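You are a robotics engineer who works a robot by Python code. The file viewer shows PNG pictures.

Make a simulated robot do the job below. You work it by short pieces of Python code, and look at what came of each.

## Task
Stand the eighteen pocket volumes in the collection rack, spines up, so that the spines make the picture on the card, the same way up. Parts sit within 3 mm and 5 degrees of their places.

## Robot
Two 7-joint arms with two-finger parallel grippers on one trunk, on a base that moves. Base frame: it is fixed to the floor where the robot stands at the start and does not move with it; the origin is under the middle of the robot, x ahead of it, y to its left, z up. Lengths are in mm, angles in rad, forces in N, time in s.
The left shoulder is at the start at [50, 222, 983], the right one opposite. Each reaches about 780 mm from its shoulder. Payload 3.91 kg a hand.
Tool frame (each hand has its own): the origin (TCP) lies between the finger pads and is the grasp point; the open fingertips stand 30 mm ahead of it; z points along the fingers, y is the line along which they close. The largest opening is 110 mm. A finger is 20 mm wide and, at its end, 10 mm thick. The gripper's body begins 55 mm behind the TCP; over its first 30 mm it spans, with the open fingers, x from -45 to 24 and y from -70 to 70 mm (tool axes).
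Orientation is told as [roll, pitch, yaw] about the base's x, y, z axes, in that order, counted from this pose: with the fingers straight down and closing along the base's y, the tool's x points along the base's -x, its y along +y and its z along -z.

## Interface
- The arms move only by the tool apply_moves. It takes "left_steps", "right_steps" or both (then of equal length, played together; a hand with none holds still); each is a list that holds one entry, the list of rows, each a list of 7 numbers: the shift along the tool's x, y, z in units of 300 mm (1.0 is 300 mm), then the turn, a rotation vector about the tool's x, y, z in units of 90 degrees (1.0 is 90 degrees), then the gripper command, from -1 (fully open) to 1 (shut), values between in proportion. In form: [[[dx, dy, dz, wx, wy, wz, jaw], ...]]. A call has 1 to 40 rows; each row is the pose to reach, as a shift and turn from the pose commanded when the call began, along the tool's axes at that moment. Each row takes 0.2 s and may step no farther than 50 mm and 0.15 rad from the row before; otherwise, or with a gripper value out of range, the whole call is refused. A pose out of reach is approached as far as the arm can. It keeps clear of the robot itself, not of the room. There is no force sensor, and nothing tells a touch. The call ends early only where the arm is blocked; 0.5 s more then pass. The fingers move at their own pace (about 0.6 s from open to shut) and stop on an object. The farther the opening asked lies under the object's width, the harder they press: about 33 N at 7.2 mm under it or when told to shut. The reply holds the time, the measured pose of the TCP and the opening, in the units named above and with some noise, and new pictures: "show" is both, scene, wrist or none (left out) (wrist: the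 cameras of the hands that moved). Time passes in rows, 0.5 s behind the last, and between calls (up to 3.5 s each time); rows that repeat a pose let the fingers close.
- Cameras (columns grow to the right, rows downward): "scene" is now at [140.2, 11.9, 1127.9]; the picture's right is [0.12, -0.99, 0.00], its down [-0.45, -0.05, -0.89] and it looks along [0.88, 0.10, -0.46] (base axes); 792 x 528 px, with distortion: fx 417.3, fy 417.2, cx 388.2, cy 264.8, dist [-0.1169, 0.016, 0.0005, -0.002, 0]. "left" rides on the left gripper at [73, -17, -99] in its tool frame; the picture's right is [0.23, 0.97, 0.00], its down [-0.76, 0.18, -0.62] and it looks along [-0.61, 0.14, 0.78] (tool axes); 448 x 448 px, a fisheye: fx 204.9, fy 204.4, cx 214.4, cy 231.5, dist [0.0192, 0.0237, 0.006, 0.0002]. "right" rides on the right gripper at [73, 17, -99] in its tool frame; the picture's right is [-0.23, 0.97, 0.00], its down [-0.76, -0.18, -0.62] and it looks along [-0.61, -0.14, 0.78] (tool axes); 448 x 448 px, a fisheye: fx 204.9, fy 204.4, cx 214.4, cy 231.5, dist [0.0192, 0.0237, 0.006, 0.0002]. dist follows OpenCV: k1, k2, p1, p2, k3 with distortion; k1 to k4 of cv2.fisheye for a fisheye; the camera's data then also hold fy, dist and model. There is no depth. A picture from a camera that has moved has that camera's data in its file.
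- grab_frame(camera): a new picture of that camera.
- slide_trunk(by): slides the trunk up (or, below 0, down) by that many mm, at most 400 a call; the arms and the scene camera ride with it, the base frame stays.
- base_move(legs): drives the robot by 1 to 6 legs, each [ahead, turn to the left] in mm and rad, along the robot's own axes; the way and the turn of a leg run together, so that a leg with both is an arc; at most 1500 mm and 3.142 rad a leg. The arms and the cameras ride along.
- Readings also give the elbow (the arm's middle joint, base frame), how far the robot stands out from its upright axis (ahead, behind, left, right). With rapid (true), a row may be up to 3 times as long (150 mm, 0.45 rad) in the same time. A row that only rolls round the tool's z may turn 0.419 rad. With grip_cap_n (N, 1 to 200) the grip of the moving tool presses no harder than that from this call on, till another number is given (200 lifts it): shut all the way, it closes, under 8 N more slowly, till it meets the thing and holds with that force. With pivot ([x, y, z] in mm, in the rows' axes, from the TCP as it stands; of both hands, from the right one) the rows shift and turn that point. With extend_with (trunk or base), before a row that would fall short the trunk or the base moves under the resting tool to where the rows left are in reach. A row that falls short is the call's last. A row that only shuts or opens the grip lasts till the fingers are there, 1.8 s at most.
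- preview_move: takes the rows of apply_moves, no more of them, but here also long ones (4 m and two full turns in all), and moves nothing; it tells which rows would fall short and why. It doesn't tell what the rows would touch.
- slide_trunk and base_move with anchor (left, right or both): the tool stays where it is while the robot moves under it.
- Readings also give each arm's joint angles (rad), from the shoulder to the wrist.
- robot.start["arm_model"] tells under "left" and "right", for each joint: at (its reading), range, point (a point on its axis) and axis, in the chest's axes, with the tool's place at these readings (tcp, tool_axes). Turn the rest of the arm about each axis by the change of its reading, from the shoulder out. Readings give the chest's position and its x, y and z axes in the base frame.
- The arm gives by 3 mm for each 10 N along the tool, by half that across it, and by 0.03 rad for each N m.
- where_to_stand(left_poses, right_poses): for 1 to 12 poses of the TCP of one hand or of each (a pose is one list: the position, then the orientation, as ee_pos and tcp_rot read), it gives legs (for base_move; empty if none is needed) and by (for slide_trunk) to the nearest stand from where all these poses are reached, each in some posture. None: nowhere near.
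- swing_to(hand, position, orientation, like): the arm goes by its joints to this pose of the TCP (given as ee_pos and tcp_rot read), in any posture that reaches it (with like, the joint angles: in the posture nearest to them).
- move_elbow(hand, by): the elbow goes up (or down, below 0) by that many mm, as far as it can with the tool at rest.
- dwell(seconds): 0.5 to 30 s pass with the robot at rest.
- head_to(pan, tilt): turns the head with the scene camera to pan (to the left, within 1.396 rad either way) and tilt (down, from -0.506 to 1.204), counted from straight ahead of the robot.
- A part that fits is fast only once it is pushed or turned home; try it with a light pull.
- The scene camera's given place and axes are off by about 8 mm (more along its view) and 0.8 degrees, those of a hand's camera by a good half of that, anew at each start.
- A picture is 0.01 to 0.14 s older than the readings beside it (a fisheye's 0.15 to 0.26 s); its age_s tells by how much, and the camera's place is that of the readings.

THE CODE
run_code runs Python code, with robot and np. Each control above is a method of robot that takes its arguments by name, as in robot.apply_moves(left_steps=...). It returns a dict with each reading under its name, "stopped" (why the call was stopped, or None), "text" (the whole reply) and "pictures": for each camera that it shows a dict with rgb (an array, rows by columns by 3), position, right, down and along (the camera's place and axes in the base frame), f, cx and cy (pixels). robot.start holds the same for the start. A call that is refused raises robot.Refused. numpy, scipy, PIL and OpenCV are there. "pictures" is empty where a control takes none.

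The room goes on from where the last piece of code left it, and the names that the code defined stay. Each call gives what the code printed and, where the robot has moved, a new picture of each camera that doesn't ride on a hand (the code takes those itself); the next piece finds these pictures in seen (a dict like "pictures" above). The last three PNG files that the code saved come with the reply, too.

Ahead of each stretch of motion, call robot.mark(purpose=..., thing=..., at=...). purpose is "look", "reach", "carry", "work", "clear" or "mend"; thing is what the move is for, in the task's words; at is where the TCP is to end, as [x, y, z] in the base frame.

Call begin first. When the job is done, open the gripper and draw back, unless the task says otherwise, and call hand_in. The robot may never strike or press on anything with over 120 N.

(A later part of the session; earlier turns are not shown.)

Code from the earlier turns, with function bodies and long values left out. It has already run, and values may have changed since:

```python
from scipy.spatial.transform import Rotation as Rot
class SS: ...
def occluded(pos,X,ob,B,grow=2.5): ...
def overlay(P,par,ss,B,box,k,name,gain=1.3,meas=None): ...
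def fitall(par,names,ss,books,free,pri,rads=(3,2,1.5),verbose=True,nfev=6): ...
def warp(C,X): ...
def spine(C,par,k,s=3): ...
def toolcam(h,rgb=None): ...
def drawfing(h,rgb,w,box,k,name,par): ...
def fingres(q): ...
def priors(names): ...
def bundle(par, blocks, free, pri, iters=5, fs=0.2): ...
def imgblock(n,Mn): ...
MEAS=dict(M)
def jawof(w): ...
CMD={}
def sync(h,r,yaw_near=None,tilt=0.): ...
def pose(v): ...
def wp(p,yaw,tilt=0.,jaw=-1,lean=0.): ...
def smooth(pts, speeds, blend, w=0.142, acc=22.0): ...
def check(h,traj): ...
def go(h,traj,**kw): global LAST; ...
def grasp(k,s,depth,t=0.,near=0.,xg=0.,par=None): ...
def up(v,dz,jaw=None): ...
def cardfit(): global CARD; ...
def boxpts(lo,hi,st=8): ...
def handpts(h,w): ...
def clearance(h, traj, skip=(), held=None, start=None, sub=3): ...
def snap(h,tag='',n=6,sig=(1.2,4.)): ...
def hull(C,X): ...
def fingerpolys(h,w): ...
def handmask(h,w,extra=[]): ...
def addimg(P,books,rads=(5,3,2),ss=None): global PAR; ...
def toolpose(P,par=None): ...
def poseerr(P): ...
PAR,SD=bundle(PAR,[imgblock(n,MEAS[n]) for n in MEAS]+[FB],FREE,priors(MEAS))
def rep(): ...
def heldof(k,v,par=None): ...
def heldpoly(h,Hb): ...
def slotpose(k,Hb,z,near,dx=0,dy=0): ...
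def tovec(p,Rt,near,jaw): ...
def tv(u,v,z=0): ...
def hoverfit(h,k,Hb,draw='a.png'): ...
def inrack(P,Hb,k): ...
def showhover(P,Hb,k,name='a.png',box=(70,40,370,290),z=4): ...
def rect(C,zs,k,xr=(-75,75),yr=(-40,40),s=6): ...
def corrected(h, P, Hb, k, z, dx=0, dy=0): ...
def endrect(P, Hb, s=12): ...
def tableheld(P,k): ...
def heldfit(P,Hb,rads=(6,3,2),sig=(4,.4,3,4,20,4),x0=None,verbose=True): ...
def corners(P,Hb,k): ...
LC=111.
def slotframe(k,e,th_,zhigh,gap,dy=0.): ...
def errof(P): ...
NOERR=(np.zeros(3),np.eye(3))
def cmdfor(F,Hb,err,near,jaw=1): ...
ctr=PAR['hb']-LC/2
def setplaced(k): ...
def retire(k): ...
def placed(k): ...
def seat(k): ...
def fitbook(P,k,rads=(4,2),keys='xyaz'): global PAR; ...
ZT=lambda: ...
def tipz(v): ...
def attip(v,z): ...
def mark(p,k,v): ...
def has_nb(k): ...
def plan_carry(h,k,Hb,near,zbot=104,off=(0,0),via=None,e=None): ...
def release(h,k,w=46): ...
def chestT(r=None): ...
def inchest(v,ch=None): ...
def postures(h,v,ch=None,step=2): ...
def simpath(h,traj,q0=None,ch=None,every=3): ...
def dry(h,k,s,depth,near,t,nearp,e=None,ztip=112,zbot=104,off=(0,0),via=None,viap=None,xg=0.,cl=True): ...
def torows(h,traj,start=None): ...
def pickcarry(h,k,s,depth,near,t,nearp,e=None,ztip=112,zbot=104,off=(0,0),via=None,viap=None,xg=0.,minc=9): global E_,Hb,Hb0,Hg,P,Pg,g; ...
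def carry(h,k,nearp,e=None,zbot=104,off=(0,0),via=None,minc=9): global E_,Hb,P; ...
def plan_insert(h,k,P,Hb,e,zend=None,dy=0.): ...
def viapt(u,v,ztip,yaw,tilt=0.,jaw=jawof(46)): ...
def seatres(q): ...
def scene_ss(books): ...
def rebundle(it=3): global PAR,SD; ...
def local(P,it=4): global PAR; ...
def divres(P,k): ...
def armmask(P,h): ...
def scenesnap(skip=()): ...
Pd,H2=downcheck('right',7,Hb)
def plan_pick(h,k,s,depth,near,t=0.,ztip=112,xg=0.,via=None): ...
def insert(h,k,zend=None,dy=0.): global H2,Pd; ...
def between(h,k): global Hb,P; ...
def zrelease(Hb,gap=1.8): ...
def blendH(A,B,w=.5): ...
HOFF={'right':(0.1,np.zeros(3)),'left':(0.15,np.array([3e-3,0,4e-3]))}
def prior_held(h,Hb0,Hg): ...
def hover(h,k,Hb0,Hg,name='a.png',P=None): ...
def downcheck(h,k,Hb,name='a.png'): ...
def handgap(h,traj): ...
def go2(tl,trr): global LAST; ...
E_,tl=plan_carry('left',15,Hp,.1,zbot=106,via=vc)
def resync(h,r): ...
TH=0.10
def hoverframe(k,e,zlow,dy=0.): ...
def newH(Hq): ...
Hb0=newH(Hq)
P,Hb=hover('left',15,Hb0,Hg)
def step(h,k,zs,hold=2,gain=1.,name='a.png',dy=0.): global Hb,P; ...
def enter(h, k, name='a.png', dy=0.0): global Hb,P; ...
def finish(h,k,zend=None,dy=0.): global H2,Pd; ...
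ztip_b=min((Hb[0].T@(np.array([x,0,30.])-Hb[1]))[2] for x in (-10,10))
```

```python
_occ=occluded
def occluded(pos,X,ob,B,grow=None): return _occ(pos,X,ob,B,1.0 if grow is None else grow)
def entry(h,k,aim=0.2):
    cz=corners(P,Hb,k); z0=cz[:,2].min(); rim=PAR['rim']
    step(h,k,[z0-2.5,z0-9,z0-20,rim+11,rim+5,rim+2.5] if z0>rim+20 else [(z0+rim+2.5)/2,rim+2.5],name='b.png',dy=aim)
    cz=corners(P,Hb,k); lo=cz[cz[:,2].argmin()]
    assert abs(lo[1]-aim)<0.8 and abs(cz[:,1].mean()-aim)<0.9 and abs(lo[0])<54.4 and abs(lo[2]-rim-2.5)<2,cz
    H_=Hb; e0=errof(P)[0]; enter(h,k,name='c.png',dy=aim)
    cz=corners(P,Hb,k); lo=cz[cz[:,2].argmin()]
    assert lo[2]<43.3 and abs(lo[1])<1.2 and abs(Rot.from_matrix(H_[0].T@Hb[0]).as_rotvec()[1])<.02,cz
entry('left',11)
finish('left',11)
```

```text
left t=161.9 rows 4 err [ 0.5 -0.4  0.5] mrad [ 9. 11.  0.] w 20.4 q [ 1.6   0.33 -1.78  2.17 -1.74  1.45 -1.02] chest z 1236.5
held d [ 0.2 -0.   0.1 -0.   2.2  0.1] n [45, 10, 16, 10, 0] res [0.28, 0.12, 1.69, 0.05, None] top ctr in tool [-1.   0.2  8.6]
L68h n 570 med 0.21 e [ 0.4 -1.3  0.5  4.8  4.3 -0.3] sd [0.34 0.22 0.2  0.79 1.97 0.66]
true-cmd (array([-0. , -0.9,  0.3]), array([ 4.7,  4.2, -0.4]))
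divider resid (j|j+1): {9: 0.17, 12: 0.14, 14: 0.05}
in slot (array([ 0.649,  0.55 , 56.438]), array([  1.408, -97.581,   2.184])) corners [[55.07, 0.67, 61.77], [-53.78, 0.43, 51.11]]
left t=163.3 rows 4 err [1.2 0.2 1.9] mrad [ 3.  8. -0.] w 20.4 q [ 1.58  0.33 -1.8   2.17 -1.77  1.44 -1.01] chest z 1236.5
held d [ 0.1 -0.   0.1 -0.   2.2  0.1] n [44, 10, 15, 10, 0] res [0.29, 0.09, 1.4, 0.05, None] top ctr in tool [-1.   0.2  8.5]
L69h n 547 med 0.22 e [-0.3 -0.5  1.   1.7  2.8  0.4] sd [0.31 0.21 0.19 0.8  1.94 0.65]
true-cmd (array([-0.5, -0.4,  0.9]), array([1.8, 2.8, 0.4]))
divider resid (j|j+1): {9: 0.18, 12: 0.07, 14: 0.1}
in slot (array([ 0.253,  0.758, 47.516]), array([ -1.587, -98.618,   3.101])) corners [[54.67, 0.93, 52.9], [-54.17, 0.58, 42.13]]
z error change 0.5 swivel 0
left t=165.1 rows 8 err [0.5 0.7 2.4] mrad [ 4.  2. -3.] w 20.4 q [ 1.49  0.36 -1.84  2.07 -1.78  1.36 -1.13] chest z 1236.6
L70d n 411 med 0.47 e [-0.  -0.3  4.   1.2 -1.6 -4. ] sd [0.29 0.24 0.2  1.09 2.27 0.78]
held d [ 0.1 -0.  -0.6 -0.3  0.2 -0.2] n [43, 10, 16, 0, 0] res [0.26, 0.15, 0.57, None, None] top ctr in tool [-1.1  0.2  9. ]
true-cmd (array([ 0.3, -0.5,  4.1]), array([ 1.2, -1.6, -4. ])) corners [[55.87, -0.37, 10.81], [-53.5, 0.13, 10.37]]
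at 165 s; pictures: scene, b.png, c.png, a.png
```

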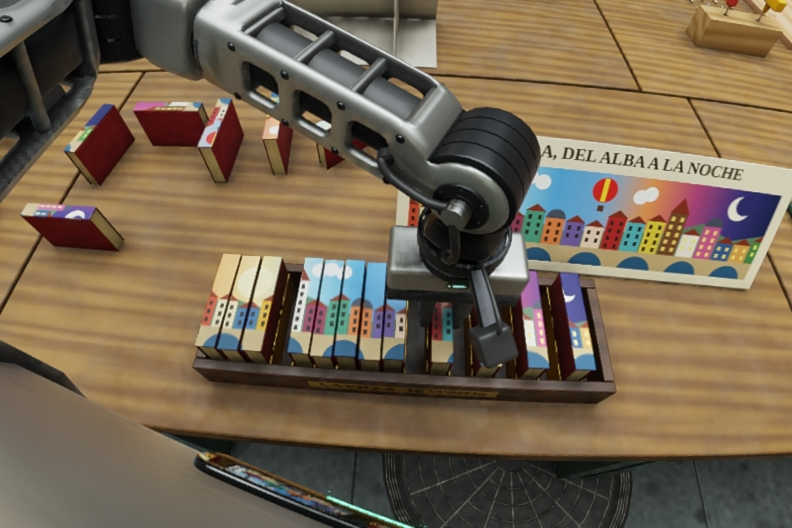

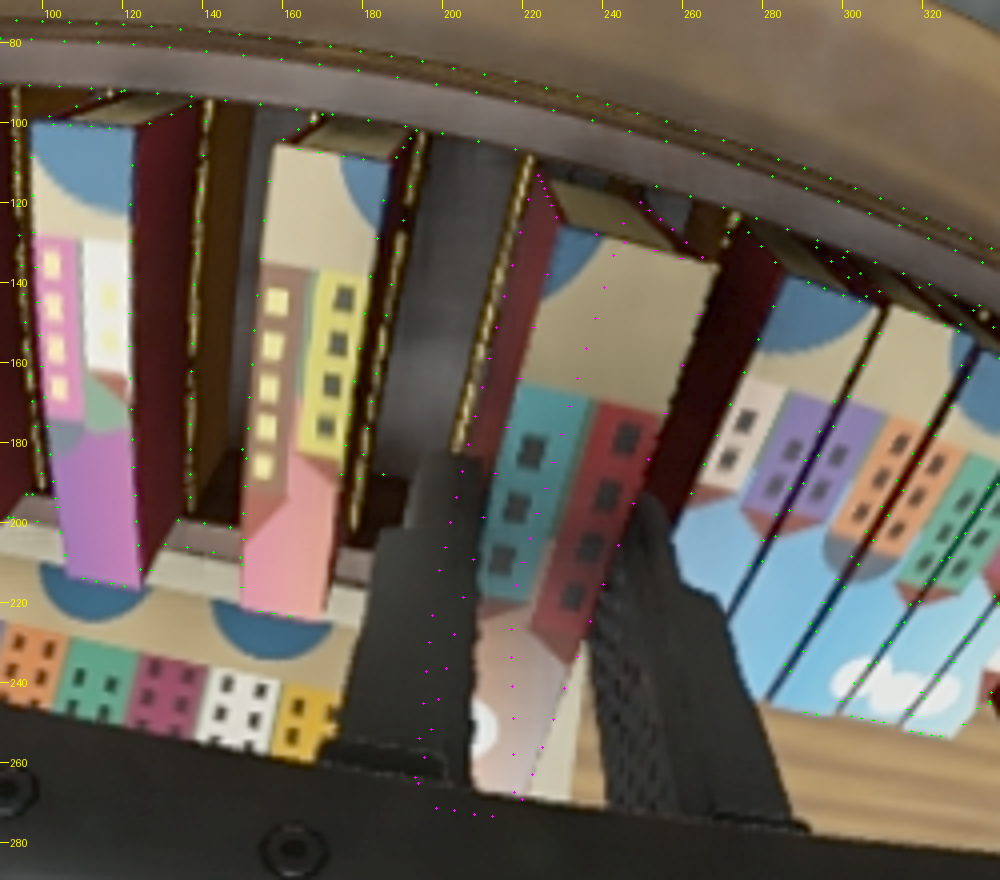

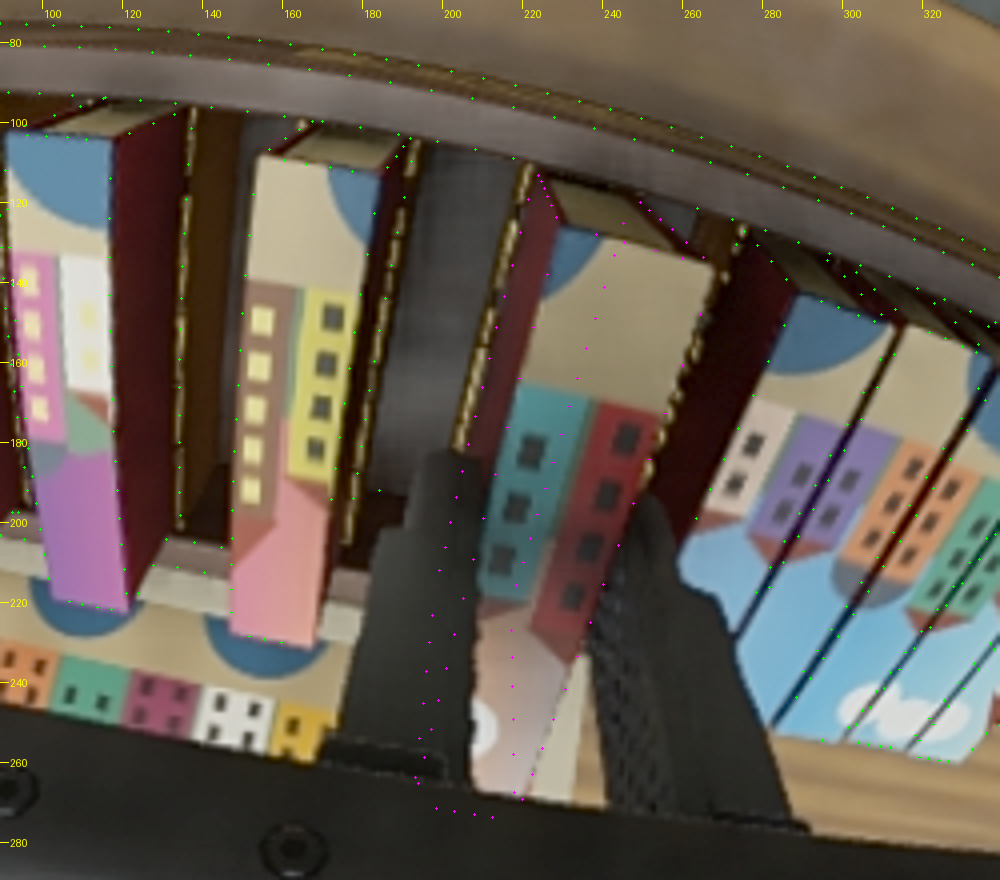

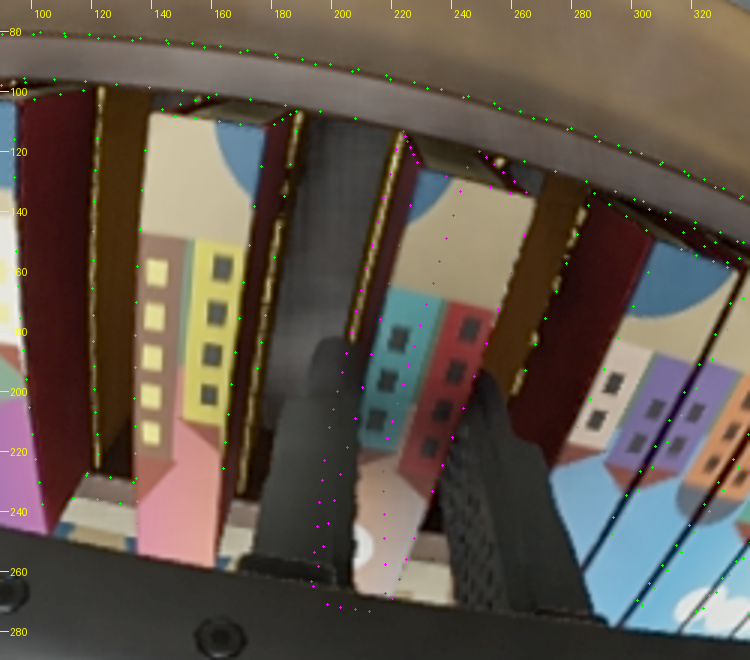

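```python
release('left',11,33)
g,tr=dry('left',18,1,12,0,0,.1,None,120,106)
pickcarry('left',18,1,12,0,0,.1,None,120,106,minc=3.5)
```

```text
left t=165.7 rows 1 err [2.1 0.3 1.2] mrad [ 4. -1. -2.] w 33.5 q [ 1.49  0.36 -1.84  2.07 -1.79  1.35 -1.13] chest z 1236.5
18 s 1 t 0 e -1 rows 19 22 | left hand would fall short: row 8, 9, 10, 11, 12, 13 (row 8: joint 7 at its end (1 is at the shoulder); short by 73.0 mm and 0.035 rad; another posture of the arm reaches (pick row 10 of 22)
    [(('hand', 11), (6.1, 0.3)), (('hand', 9), (7.5, 1.3)), (('hand', 13), (9.3, 1.0))] [(('book', 17), (8.6, 22.0)), (('book', -1), (25.7, 13.3)), (('book', 7), (27.5, 12.7))]
Traceback (most recent call last):
  File "code78", line 4, in <module>
    pickcarry('left',18,1,12,0,0,.1,None,120,106,minc=3.5)
    ~~~~~~~~~^^^^^^^^^^^^^^^^^^^^^^^^^^^^^^^^^^^^^^^^^^^^^
  File "code41", line 6, in pickcarry
    assert 'every row' in tx and c[0][1][0]>minc,(tx,c)
           ^^^^^^^^^^^^^^^^^^^^^^^^^^^^^^^^^^^^^
AssertionError: ('left hand would fall short: row 14, 15, 16, 17, 18, 19 (row 14: joint 7 at its end (1 is at the shoulder); short by 33.0 mm and 0.017 rad; another posture of the arm reaches the last pose; with extend_with the robot looks for a place from which the rows are in reach)', [(('hand', 11), (6.1, 0.3)), (('hand', 9), (7.5, 1.3)), (('hand', 13), (9.3, 1.0)), (('hand', 8), (30.3, 1.3))])
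at 166 s; pictures: scene
```

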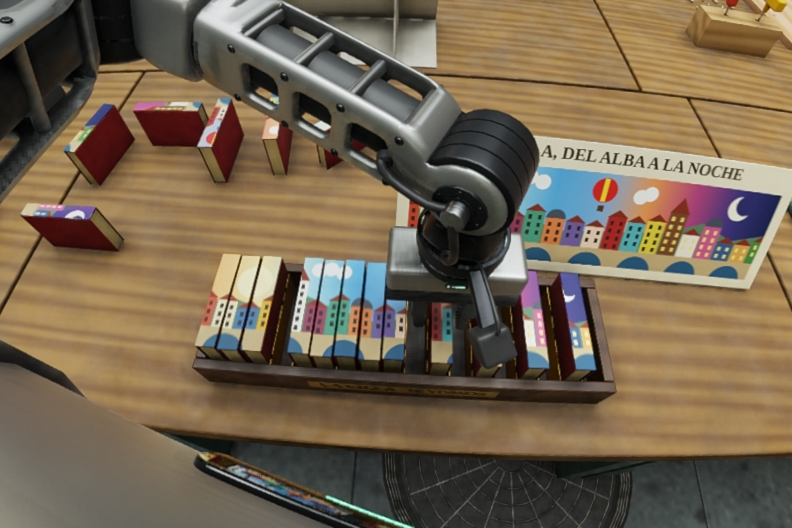

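```python
g,tr=dry('left',16,-1,12,1.6,0,3.2,None,120,106)
pickcarry('left',16,-1,12,1.6,0,3.2,None,120,106,minc=3.5)
```

```text
16 s -1 t 0 e 1 rows 17 20 | every row is in reach (pick row 9 of 20)
    [(('hand', 11), (6.0, 1.3)), (('hand', 9), (7.2, 1.3)), (('hand', 13), (9.3, 1.0))] [(('book', 15), (8.6, 18.0)), (('book', 17), (9.0, 20.0)), (('book', 1), (28.8, 9.0))]
left t=169.8 rows 17 err [-2.4  1.3  0.6] mrad [3. 0. 0.] w 20.3 q [ 1.57  1.78 -1.86  1.77 -1.63  1.28 -1.33] chest z 1233.0
held d [-0.2  0.2  0.1  2.5  0.3 -0.7] n [53, 10, 16, 8, 0] res [0.5, 0.2, 0.71, 1.17, None] top ctr in tool [-0.2 -0.1 17.9]
left t=173.9 rows 20 err [ 0.2 -0.7 -0.4] mrad [5. 5. 2.] w 20.3 q [ 1.65  0.03 -1.63  1.61 -1.39  1.49  1.84] chest z 1229.0
held d [-0.   0.  -0.1  0.1  8.3 -0.1] n [49, 10, 16, 10, 0] res [0.38, 0.21, 0.92, 0.09, None] top ctr in tool [-0.2  0.2 18.1]
L72h n 395 med 0.21 e [-0.8 -0.7  0.1  5.8  4.5  3.3] sd [0.55 0.43 0.38 1.74 2.47 1.28]
true-cmd (array([-1.1, -0.3,  0.4]), array([5.1, 4.5, 3.2]))
divider resid (j|j+1): {11: 0.0, 13: 0.1}
in slot (array([-3.368,  0.332, 96.267]), array([  8.346, 112.168,  -0.794])) corners [[50.97, 0.31, 90.15], [-57.71, 0.35, 102.39]]
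at 174 s; pictures: scene, a.png
```

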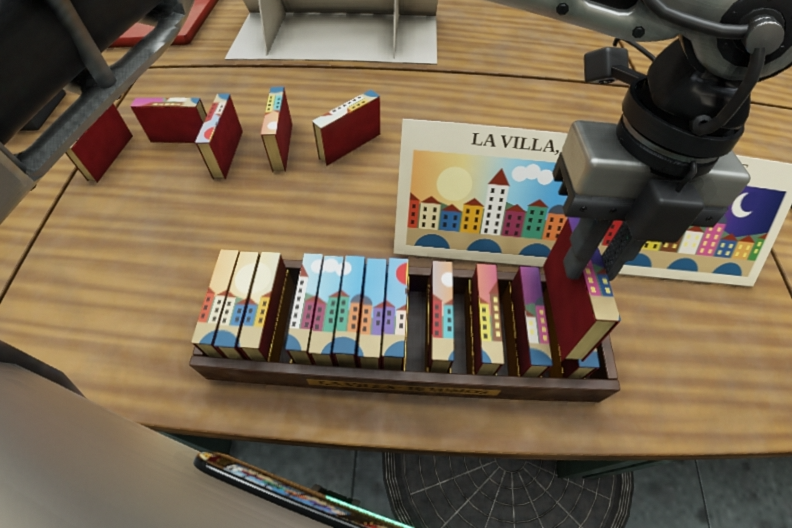

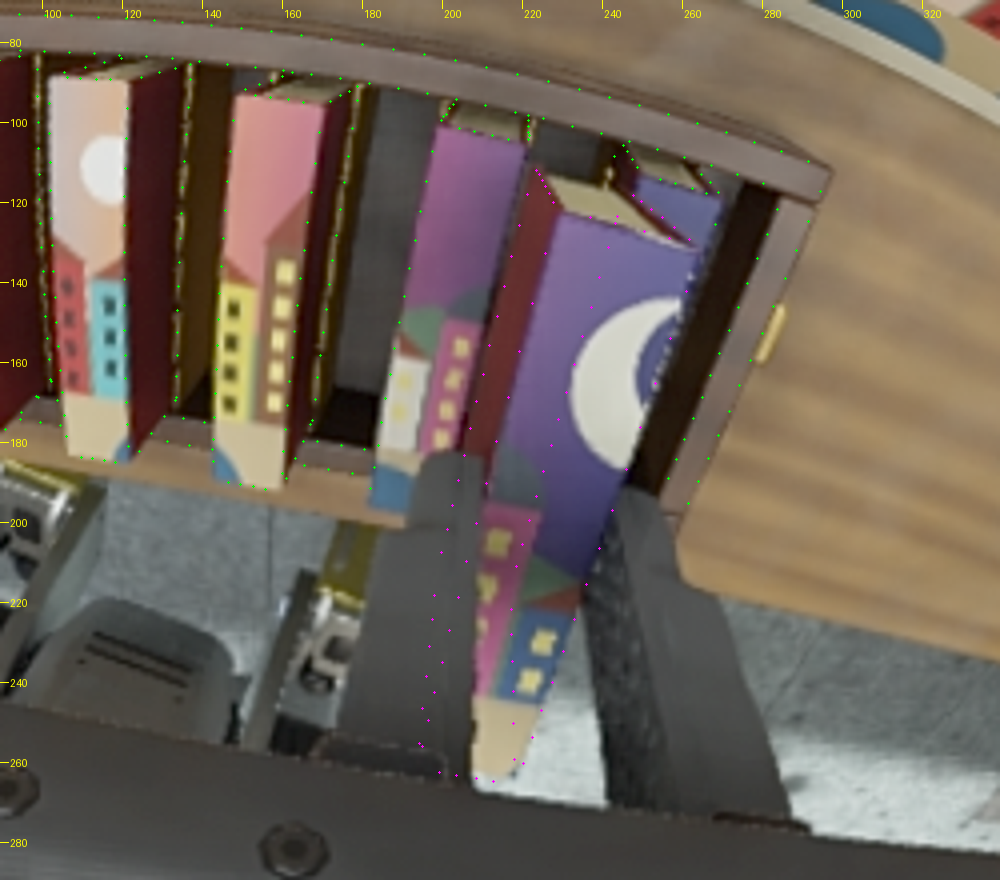

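```python
def entry(h,k,aim=0.2):
    cz=corners(P,Hb,k); z0=cz[:,2].min(); rim=PAR['rim']
    step(h,k,[z0-2.5,z0-9,z0-20,rim+11,rim+5,rim+2.5] if z0>rim+20 else [(z0+rim+2.5)/2,rim+2.5],name=None,dy=aim)
    entry2(h,k,aim)
def entry2(h,k,aim):
    cz=corners(P,Hb,k); lo=cz[cz[:,2].argmin()]; rim=PAR['rim']
    if not(abs(lo[1]-aim)<0.8 and abs(cz[:,1].mean()-aim)<0.9 and abs(lo[0])<54.4 and abs(lo[2]-rim-2.5)<2): showhover(P,Hb,k,'b.png',(90,70,340,290),4); raise RuntimeError('not lined up')
    H_=Hb; enter(h,k,name='c.png',dy=aim)
    cz=corners(P,Hb,k); lo=cz[cz[:,2].argmin()]
    assert lo[2]<43.3 and abs(lo[1])<1.2 and abs(Rot.from_matrix(H_[0].T@Hb[0]).as_rotvec()[1])<.02,cz
entry('left',16,0.25)
print(zrelease(Hb)); finish('left',16,zrelease(Hb))
```

```text
left t=175.6 rows 8 err [ 0.8 -0.9  0.4] mrad [2. 8. 1.] w 20.3 q [ 1.59  0.03 -1.7   1.62 -1.46  1.42  1.84] chest z 1229.0
held d [ 0.5 -0.  -0.6  0.   9.8 -0. ] n [49, 10, 0, 10, 0] res [0.51, 0.14, None, 0.04, None] top ctr in tool [-0.2  0.2 18.7]
L73h n 324 med 0.23 e [-0.7 -1.1  0.   3.2  4.7  0.9] sd [0.46 0.38 0.32 1.76 2.47 1.37]
true-cmd (array([-1.1, -0.8,  0.3]), array([3. , 4.6, 0.9]))
divider resid (j|j+1): {11: 0.1, 13: 0.09}
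in slot (array([-1.656, -0.42 , 56.173]), array([ -2.082, 101.892,  -2.276])) corners [[52.75, -0.55, 50.61], [-56.06, -0.29, 61.73]]
Traceback (most recent call last):
  File "code80", line 12, in <module>
    entry('left',16,0.25)
    ~~~~~^^^^^^^^^^^^^^^^
  File "code80", line 5, in entry
    entry2(h,k,aim)
    ~~~~~~^^^^^^^^^
  File "code80", line 8, in entry2
    if not(abs(lo[1]-aim)<0.8 and abs(cz[:,1].mean()-aim)<0.9 and abs(lo[0])<54.4 and abs(lo[2]-rim-2.5)<2): showhover(P,Hb,k,'b.png',(90,70,340,290),4); raise RuntimeError('not lined up')
                                                                                                                                                          ^^^^^^^^^^^^^^^^^^^^^^^^^^^^^^^^^^
RuntimeError: not lined up
at 176 s; pictures: scene, b.png
```

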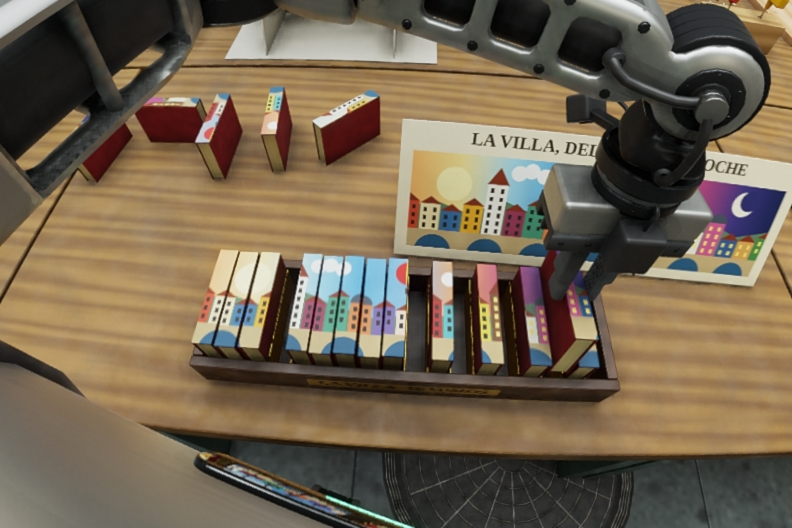

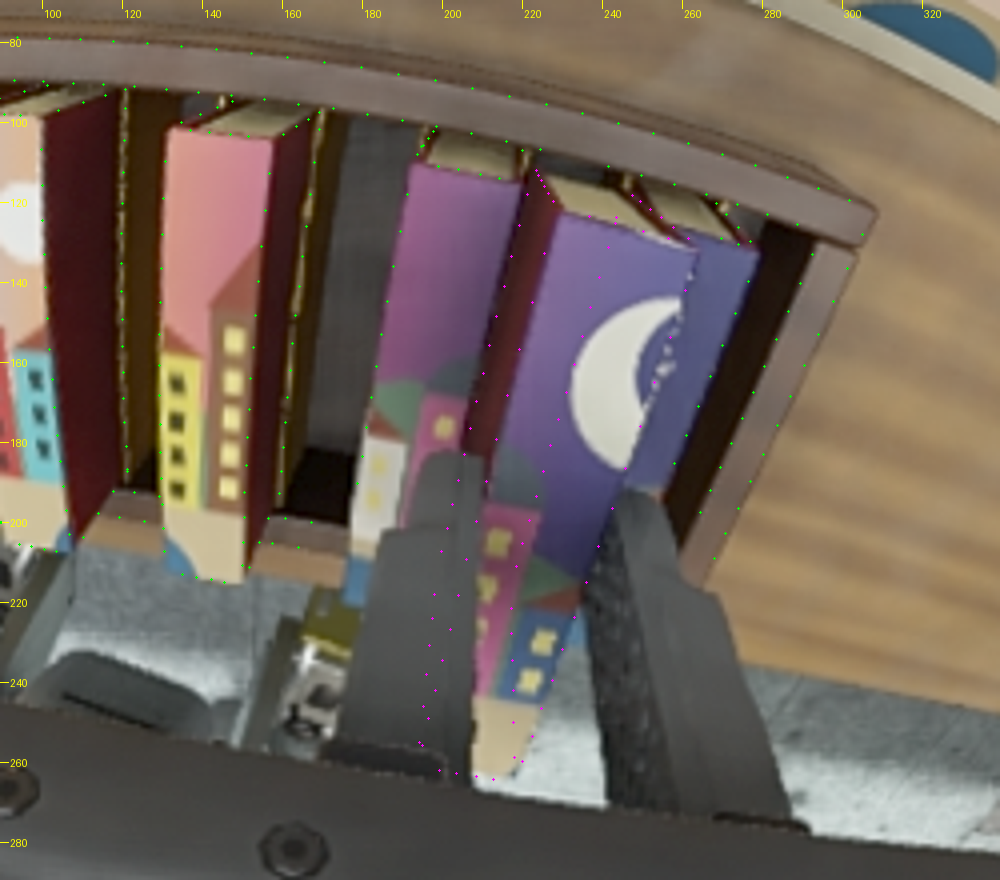

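```python
def guarded(h,k,aim):
    H_=Hb; enter(h,k,name='c.png',dy=aim)
    cz=corners(P,Hb,k); lo=cz[cz[:,2].argmin()]
    assert lo[2]<43.3 and abs(lo[1])<1.2 and abs(Rot.from_matrix(H_[0].T@Hb[0]).as_rotvec()[1])<.02,cz
guarded('left',16,0.4)
print(zrelease(Hb)); finish('left',16,zrelease(Hb))
```

```text
left t=176.5 rows 4 err [ 0.2 -0.5  4.6] mrad [4. 1. 1.] w 20.3 q [ 1.58  0.03 -1.7   1.63 -1.48  1.41  1.85] chest z 1229.1
held d [ 0.6  0.  -0.1  0.1  9.7  0. ] n [48, 10, 16, 10, 0] res [0.46, 0.14, 0.59, 0.04, None] top ctr in tool [-0.2  0.2 18.8]
L74h n 318 med 0.22 e [-0.6 -0.8  4.4  5.7  5.9  2.7] sd [0.45 0.37 0.32 1.74 2.46 1.35]
true-cmd (array([-1. , -0.6,  4.7]), array([5.6, 6. , 2.4]))
divider resid (j|j+1): {11: 0.04, 13: 0.18}
in slot (array([-1.656,  0.84 , 51.37 ]), array([  0.683, 102.776,  -0.516])) corners [[52.74, 0.81, 45.76], [-56.05, 0.87, 56.98]]
z error change 4.4 swivel 0
Traceback (most recent call last):
  File "code81", line 6, in <module>
    guarded('left',16,0.4)
    ~~~~~~~^^^^^^^^^^^^^^^
  File "code81", line 5, in guarded
    assert lo[2]<43.3 and abs(lo[1])<1.2 and abs(Rot.from_matrix(H_[0].T@Hb[0]).as_rotvec()[1])<.02,cz
           ^^^^^^^^^^^^^^^^^^^^^^^^^^^^^^^^^^^^^^^^^^^^^^^^^^^^^^^^^^^^^^^^^^^^^^^^^^^^^^^^^^^^^^^^
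AssertionError: [[ 52.74   0.81  45.76]
 [-56.05   0.87  56.98]]
at 177 s; pictures: scene, c.png
```

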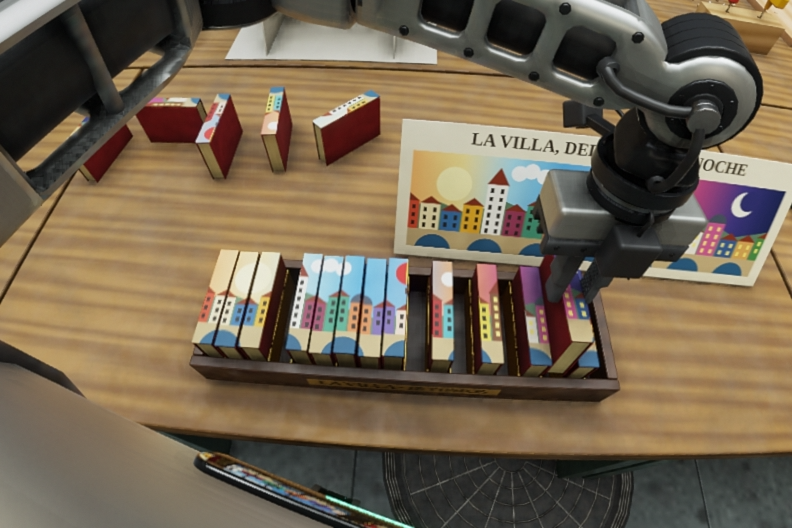

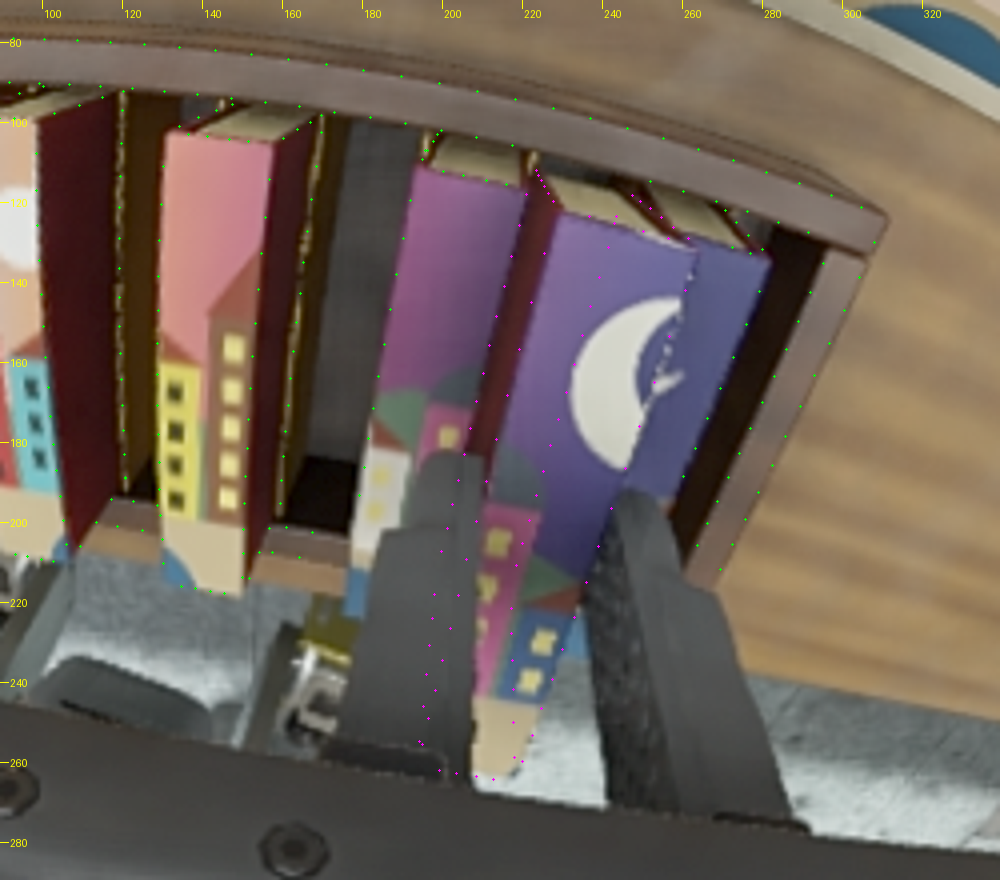

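```python
MEAS.pop(P['name']); c=CMD['left'].copy(); sh=tv(0,-.75)
tr=[]
for dz,f in ((6,0),(6.5,1),(3.5,1),(0,1),(0,1)): v=up(c,dz); v[:3]+=sh*f; tr.append(v)
mark('mend',16,c); go('left',tr); P,Hb=hover('left',16,Hb0,Hb,'c.png')
```

```text
left t=177.7 rows 5 err [0.5 0.2 4.3] mrad [ 7. -3.  2.] w 20.3 q [ 1.59  0.03 -1.71  1.63 -1.48  1.41  1.85] chest z 1228.4
held d [ 0.7 -0.   0.1  0.   7.9 -0. ] n [49, 10, 16, 10, 0] res [0.5, 0.11, 0.18, 0.02, None] top ctr in tool [-0.2  0.2 18.7]
L75h n 315 med 0.2 e [-0.7  0.3  4.1  5.5  2.4  1.4] sd [0.45 0.36 0.32 1.72 2.47 1.36]
true-cmd (array([-0.9,  0.6,  4.1]), array([5.3, 2.4, 1.3]))
divider resid (j|j+1): {11: 0.09, 13: 0.17}
in slot (array([-0.86 ,  1.186, 50.855]), array([-0.018, 97.477, -1.796])) corners [[53.57, 1.09, 45.53], [-55.28, 1.28, 56.18]]
at 178 s; pictures: scene, c.png
```

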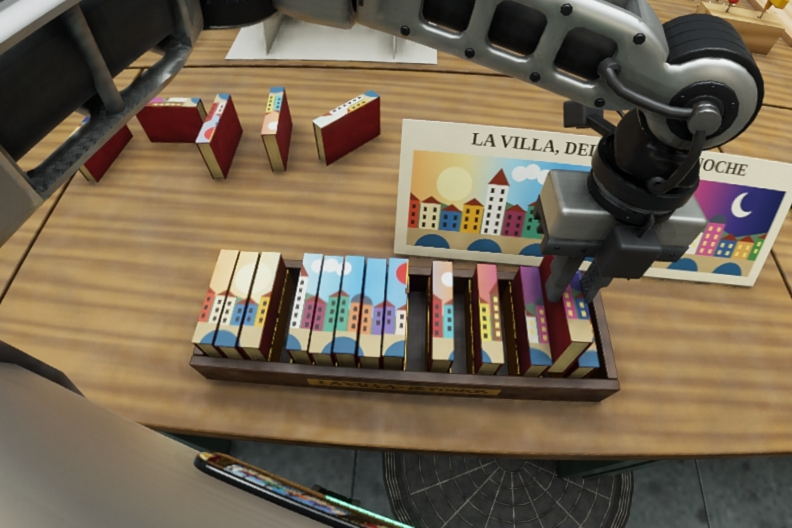

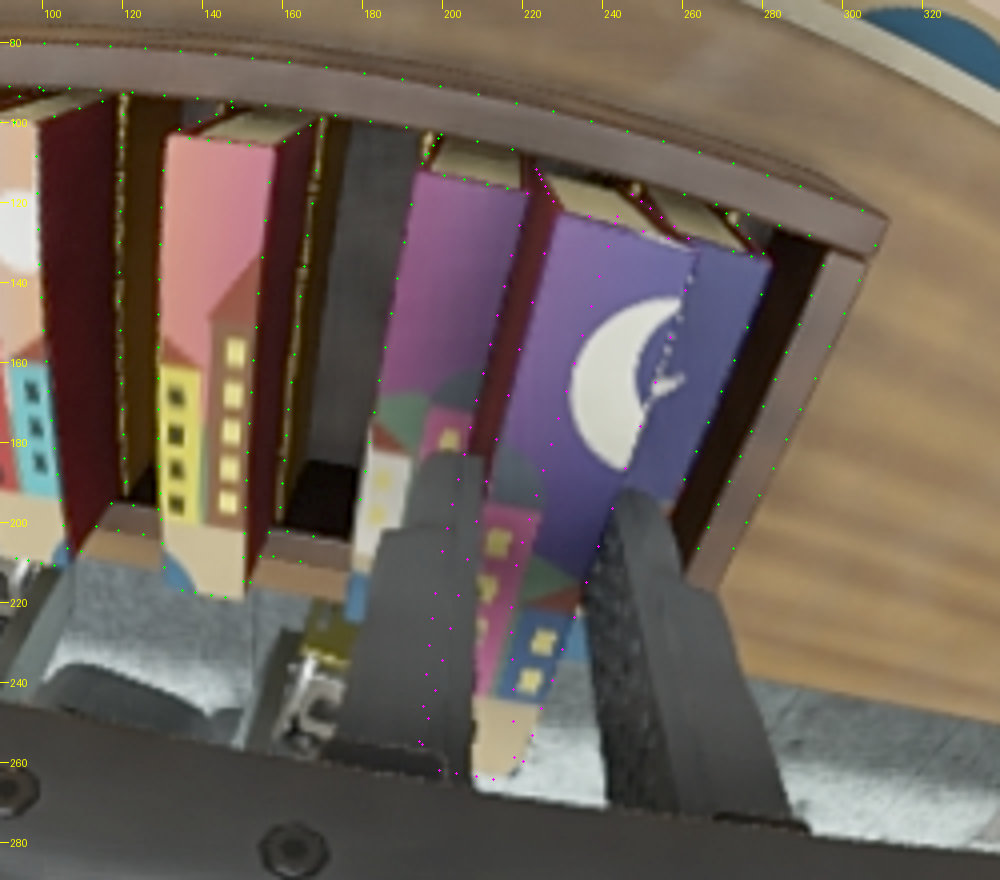

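```python
def slidein(h,k,name='c.png'):
    global P,Hb
    MEAS.pop(P['name'],None); cz=corners(P,Hb,k); lo=cz[cz[:,2].argmin()]; c=CMD[h].copy(); y=lo[1]; s=np.sign(y); tr=[]
    for dz,d in ((2,abs(y)*.7),(2,abs(y)+.5),(2,abs(y)+1.3),(1,abs(y)+1.),(0,abs(y)+.2),(0,abs(y)+.2)):
        v=up(c,dz); v[:3]+=tv(0,-s*d); tr.append(v)
    go(h,tr); P,Hb=hover(h,k,Hb0,Hb,name)
slidein('left',16)
```

```text
left t=179.0 rows 6 err [0.6 0.  0.8] mrad [ 4.  4. -1.] w 20.3 q [ 1.58  0.02 -1.71  1.62 -1.48  1.4   1.84] chest z 1229.2
held d [ 0.5 -0.   0.1  0.   7.2 -0. ] n [49, 10, 2, 10, 0] res [0.56, 0.1, 0.61, 0.03, None] top ctr in tool [-0.2  0.2 18.6]
L76h n 311 med 0.18 e [ 0.2 -0.6  1.3  4.8  2.6  1.1] sd [0.43 0.36 0.31 1.72 2.41 1.35]
true-cmd (array([-0.1, -0.3,  1.4]), array([4.5, 2.3, 1.1]))
divider resid (j|j+1): {11: 0.11, 13: 0.15}
in slot (array([-0.125, -1.164, 48.243]), array([-0.838, 96.828, -2.034])) corners [[54.3, -1.28, 42.96], [-54.55, -1.05, 53.53]]
at 179 s; pictures: scene, c.png
```

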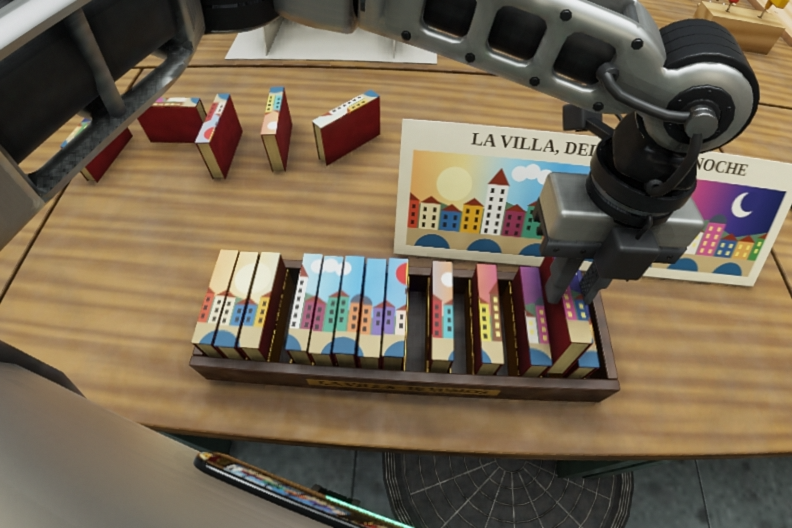

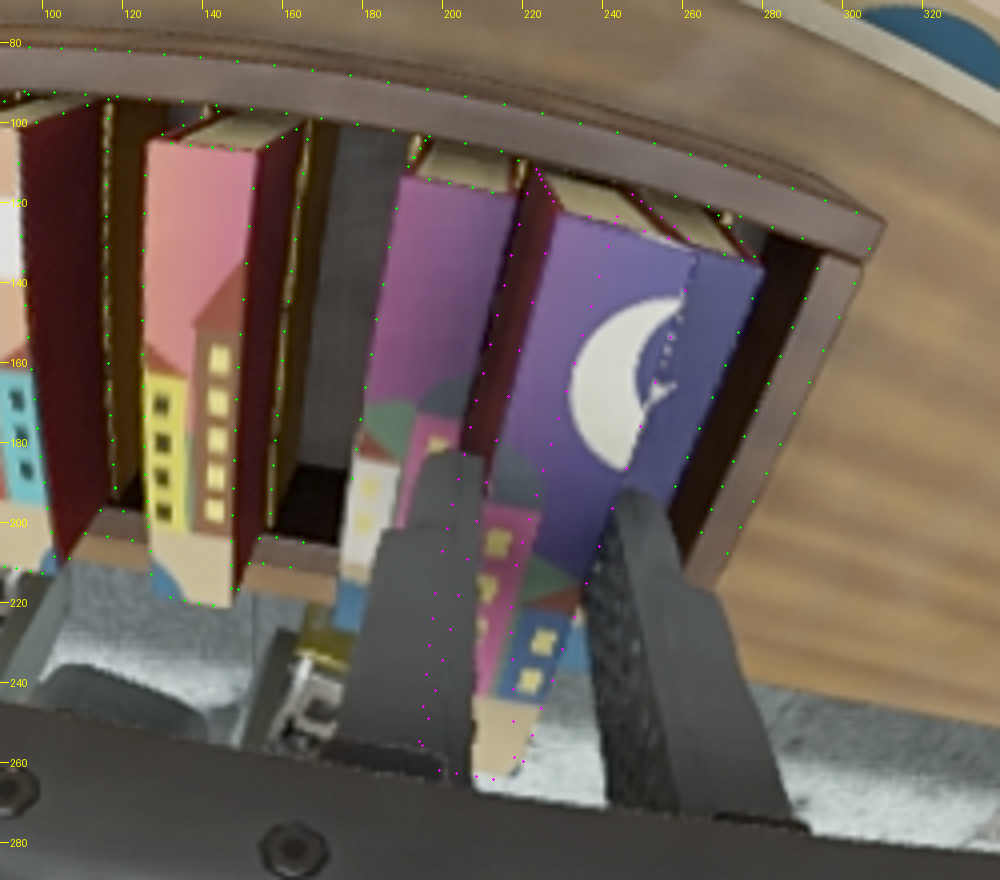

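```python
HOFF['left']=(-0.2,HOFF['left'][1])
P,Hb=hover('left',16,Hb0,Hb,None,P); MEAS.pop(P['name'])
mark('carry',16,cmdfor(slotframe(16,E_,0,zrelease(Hb),ctr),Hb,NOERR,3.2))
print(zrelease(Hb)); finish('left',16,zrelease(Hb))
```

```text
held d [ 0.6 -0.   1.   0.   7.7  0. ] n [47, 10, 2, 10, 0] res [0.44, 0.06, 1.15, 0.02, None] top ctr in tool [-0.1 -0.2 17.6]
L76h n 311 med 0.19 e [ 0.1 -0.6  1.4  4.7  2.5  1.1] sd [0.43 0.36 0.31 1.72 2.4  1.35]
true-cmd (array([-0.1, -0.3,  1.4]), array([4.5, 2.3, 1.1]))
divider resid (j|j+1): {11: 0.11, 13: 0.15}
in slot (array([ 0.034, -0.814, 49.23 ]), array([-0.838, 97.277, -1.975])) corners [[54.46, -0.92, 43.92], [-54.39, -0.7, 54.54]]
22.485565261455413
left t=180.8 rows 7 err [ 1.  -0.1  1.1] mrad [ 4.  5. -2.] w 20.3 q [ 1.57 -0.01 -1.78  1.67 -1.6   1.36  1.95] chest z 1229.3
L77d n 266 med 0.21 e [-0.1 -0.1  1.6  4.7  3.   0.5] sd [0.4  0.32 0.27 1.76 2.48 1.38]
held d [-0.1 -0.2 -0.9 -0.2  0.3 -0.2] n [47, 10, 16, 10, 0] res [0.62, 0.12, 0.96, 0.18, None] top ctr in tool [-0.2  0.  18.5]
true-cmd (array([-0.4,  0.4,  1.6]), array([4.7, 3. , 0.5])) corners [[54.26, 0.19, 21.73], [-55.11, 0.28, 21.83]]
at 181 s; pictures: scene, a.png
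```

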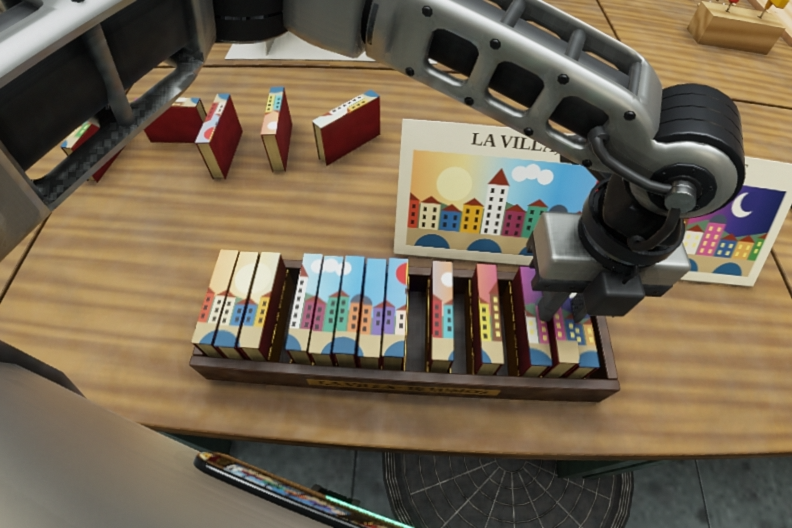

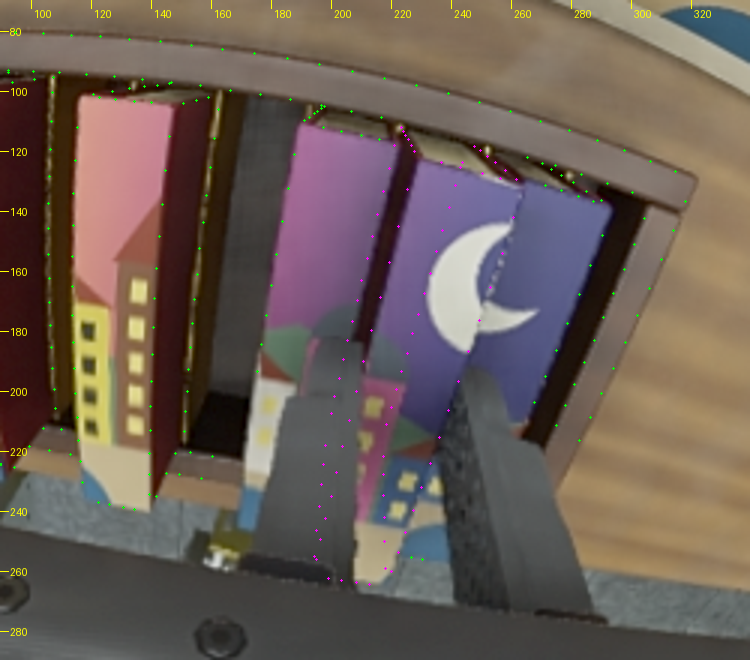

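```python
HOFF['left']=(0.2,np.array([9e-3,0,4e-3]))
release('left',16,33)
g,tr=dry('left',18,-1,12,3.1,0,3.2,None,120,106)
pickcarry('left',18,-1,12,3.1,0,3.2,None,120,106,minc=3.5)
```

```text
left t=181.3 rows 1 err [1.1 0.1 1.2] mrad [ 4.  5. -2.] w 33.2 q [ 1.57 -0.01 -1.78  1.67 -1.6   1.36  1.95] chest z 1229.3
18 s -1 t 0 e 1 rows 21 22 | every row is in reach (pick row 11 of 23)
    [(('hand', 15), (5.4, 0.3)), (('hand', 17), (5.6, 0.3)), (('hand', 16), (8.0, 0.3))] [(('book', 17), (8.5, 20.0)), (('book', -1), (24.2, 13.3)), (('book', 16), (26.5, 18.7))]
left t=186.2 rows 21 err [0.2 0.2 3.3] mrad [ 3.  2. -4.] w 20.5 q [ 1.46  1.17 -1.79  0.8  -1.38  1.32 -0.27] chest z 1233.9
held d [ 1.  -0.3 -2.7  1.6  0.3 -1.4] n [45, 10, 12, 10, 2] res [0.28, 0.89, 1.15, 0.19, 0.8] top ctr in tool [ 1.   0.3 20.7]
left t=190.9 rows 22 err [0.3 1.1 1.4] mrad [ 6.  8. -2.] w 20.5 q [ 1.71 -0.13 -1.71  1.4  -1.3   1.43  1.76] chest z 1234.9
held d [ 0.6 -0.   0.4  0.1  8.5  0. ] n [47, 10, 16, 10, 2] res [0.22, 0.1, 1.69, 0.03, 1.24] top ctr in tool [ 1.6  0.3 20.2]
L79h n 364 med 0.21 e [-0.5  0.5  0.9  5.8  4.2  0.7] sd [0.6  0.45 0.52 2.09 2.57 1.43]
true-cmd (array([-0.9,  1. ,  1.1]), array([5.6, 4.1, 0.4]))
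divider resid (j|j+1): {13: -0.04}
in slot (array([-2.34 ,  2.034, 97.404]), array([ 14.912, 111.872,  -3.687])) corners [[52.0, 1.88, 91.3], [-56.68, 2.19, 103.51]]
at 191 s; pictures: scene, a.png
```

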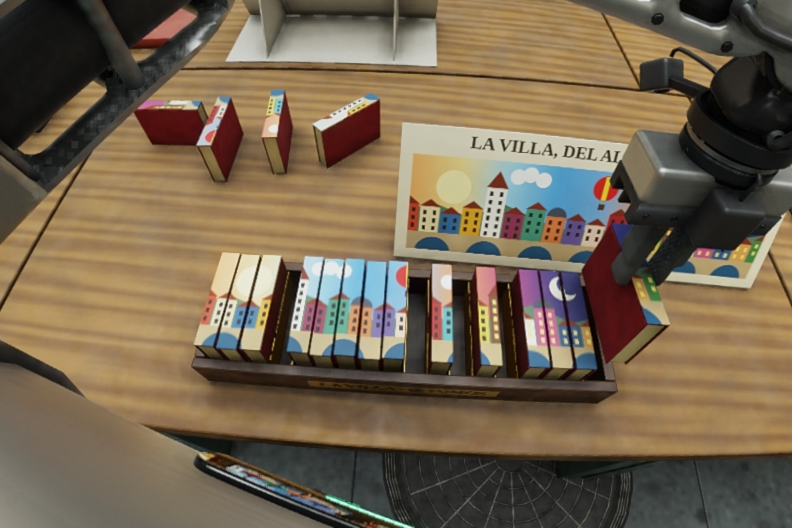

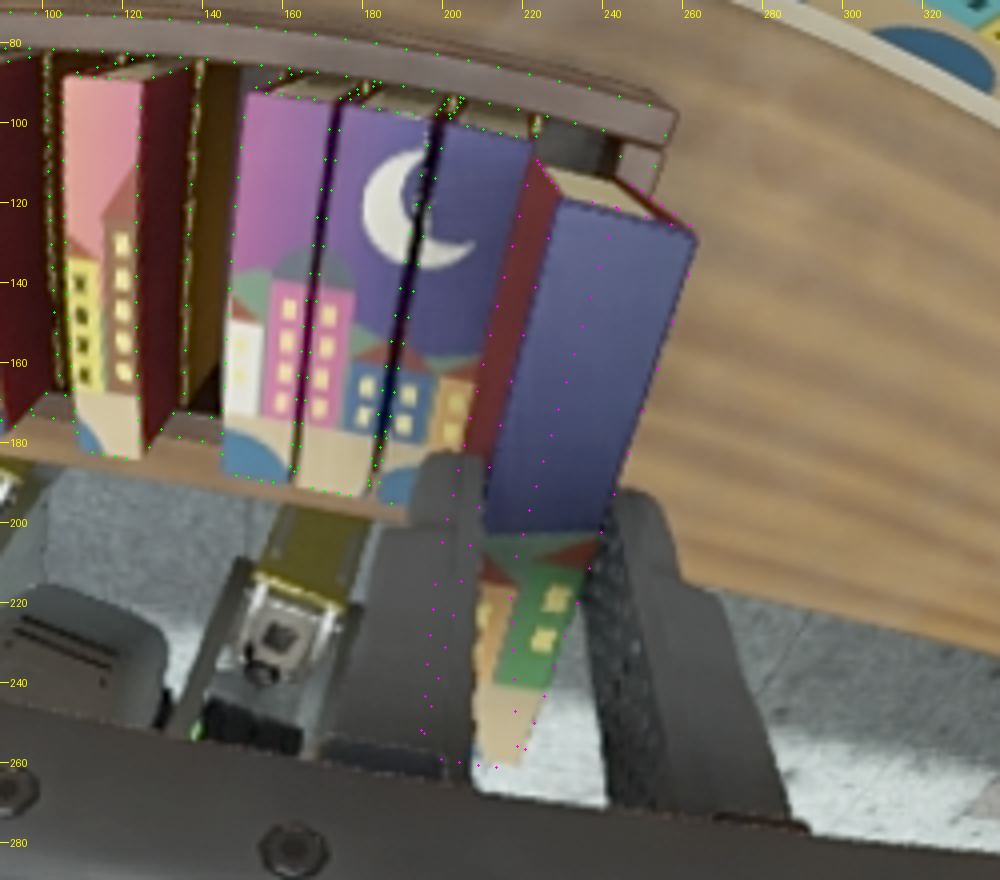

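```python
def lined(h,k,aim):
    cz=corners(P,Hb,k); z0=cz[:,2].min(); rim=PAR['rim']
    step(h,k,[z0-2.5,z0-9,z0-20,rim+11,rim+5,rim+2.5] if z0>rim+20 else [(z0+rim+2.5)/2,rim+2.5],name=None,dy=aim)
    cz=corners(P,Hb,k); lo=cz[cz[:,2].argmin()]
    if not(abs(lo[1]-aim)<1.3 and abs(lo[0])<54.6 and abs(lo[2]-rim-2.5)<2.2): showhover(P,Hb,k,'b.png',(90,70,340,290),4); raise RuntimeError('not lined up')
def guarded(h,k,aim):
    H_=Hb; e0=errof(P)[0]; enter(h,k,name='c.png',dy=aim)
    cz=corners(P,Hb,k); lo=cz[cz[:,2].argmin()]
    assert lo[2]<43.6 and (errof(P)[0]-e0)[2]<2.3 and abs(Rot.from_matrix(H_[0].T@Hb[0]).as_rotvec()[1])<.02,cz
lined('left',18,-.4); guarded('left',18,-.4)
print(zrelease(Hb)); finish('left',18,zrelease(Hb),dy=-.3)
```

```text
left t=192.6 rows 8 err [ 0.8  1.  -0. ] mrad [ 5.  7. -6.] w 20.5 q [ 1.65 -0.14 -1.77  1.41 -1.37  1.35  1.77] chest z 1234.9
held d [ 0.5 -0.  -0.   0.   8.8 -0.1] n [46, 10, 7, 10, 2] res [0.25, 0.06, 1.0, 0.03, 1.25] top ctr in tool [ 1.6  0.3 20.2]
L80h n 265 med 0.18 e [-0.1 -0.3  0.4  2.9  3.3 -3. ] sd [0.49 0.39 0.5  2.3  2.61 1.57]
true-cmd (array([-0.6,  0.2,  0.6]), array([ 2.6,  3.2, -3. ]))
divider resid (j|j+1): {13: 0.03}
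in slot (array([-1.094, -1.503, 56.374]), array([-2.928, 99.762, -3.63 ])) corners [[53.32, -1.71, 50.93], [-55.51, -1.3, 61.82]]
Traceback (most recent call last):
  File "code86", line 11, in <module>
    lined('left',18,-.4); guarded('left',18,-.4)
    ~~~~~^^^^^^^^^^^^^^^
  File "code86", line 6, in lined
    if not(abs(lo[1]-aim)<1.3 and abs(lo[0])<54.6 and abs(lo[2]-rim-2.5)<2.2): showhover(P,Hb,k,'b.png',(90,70,340,290),4); raise RuntimeError('not lined up')
                                                                                                                            ^^^^^^^^^^^^^^^^^^^^^^^^^^^^^^^^^^
RuntimeError: not lined up
at 193 s; pictures: scene, b.png
```

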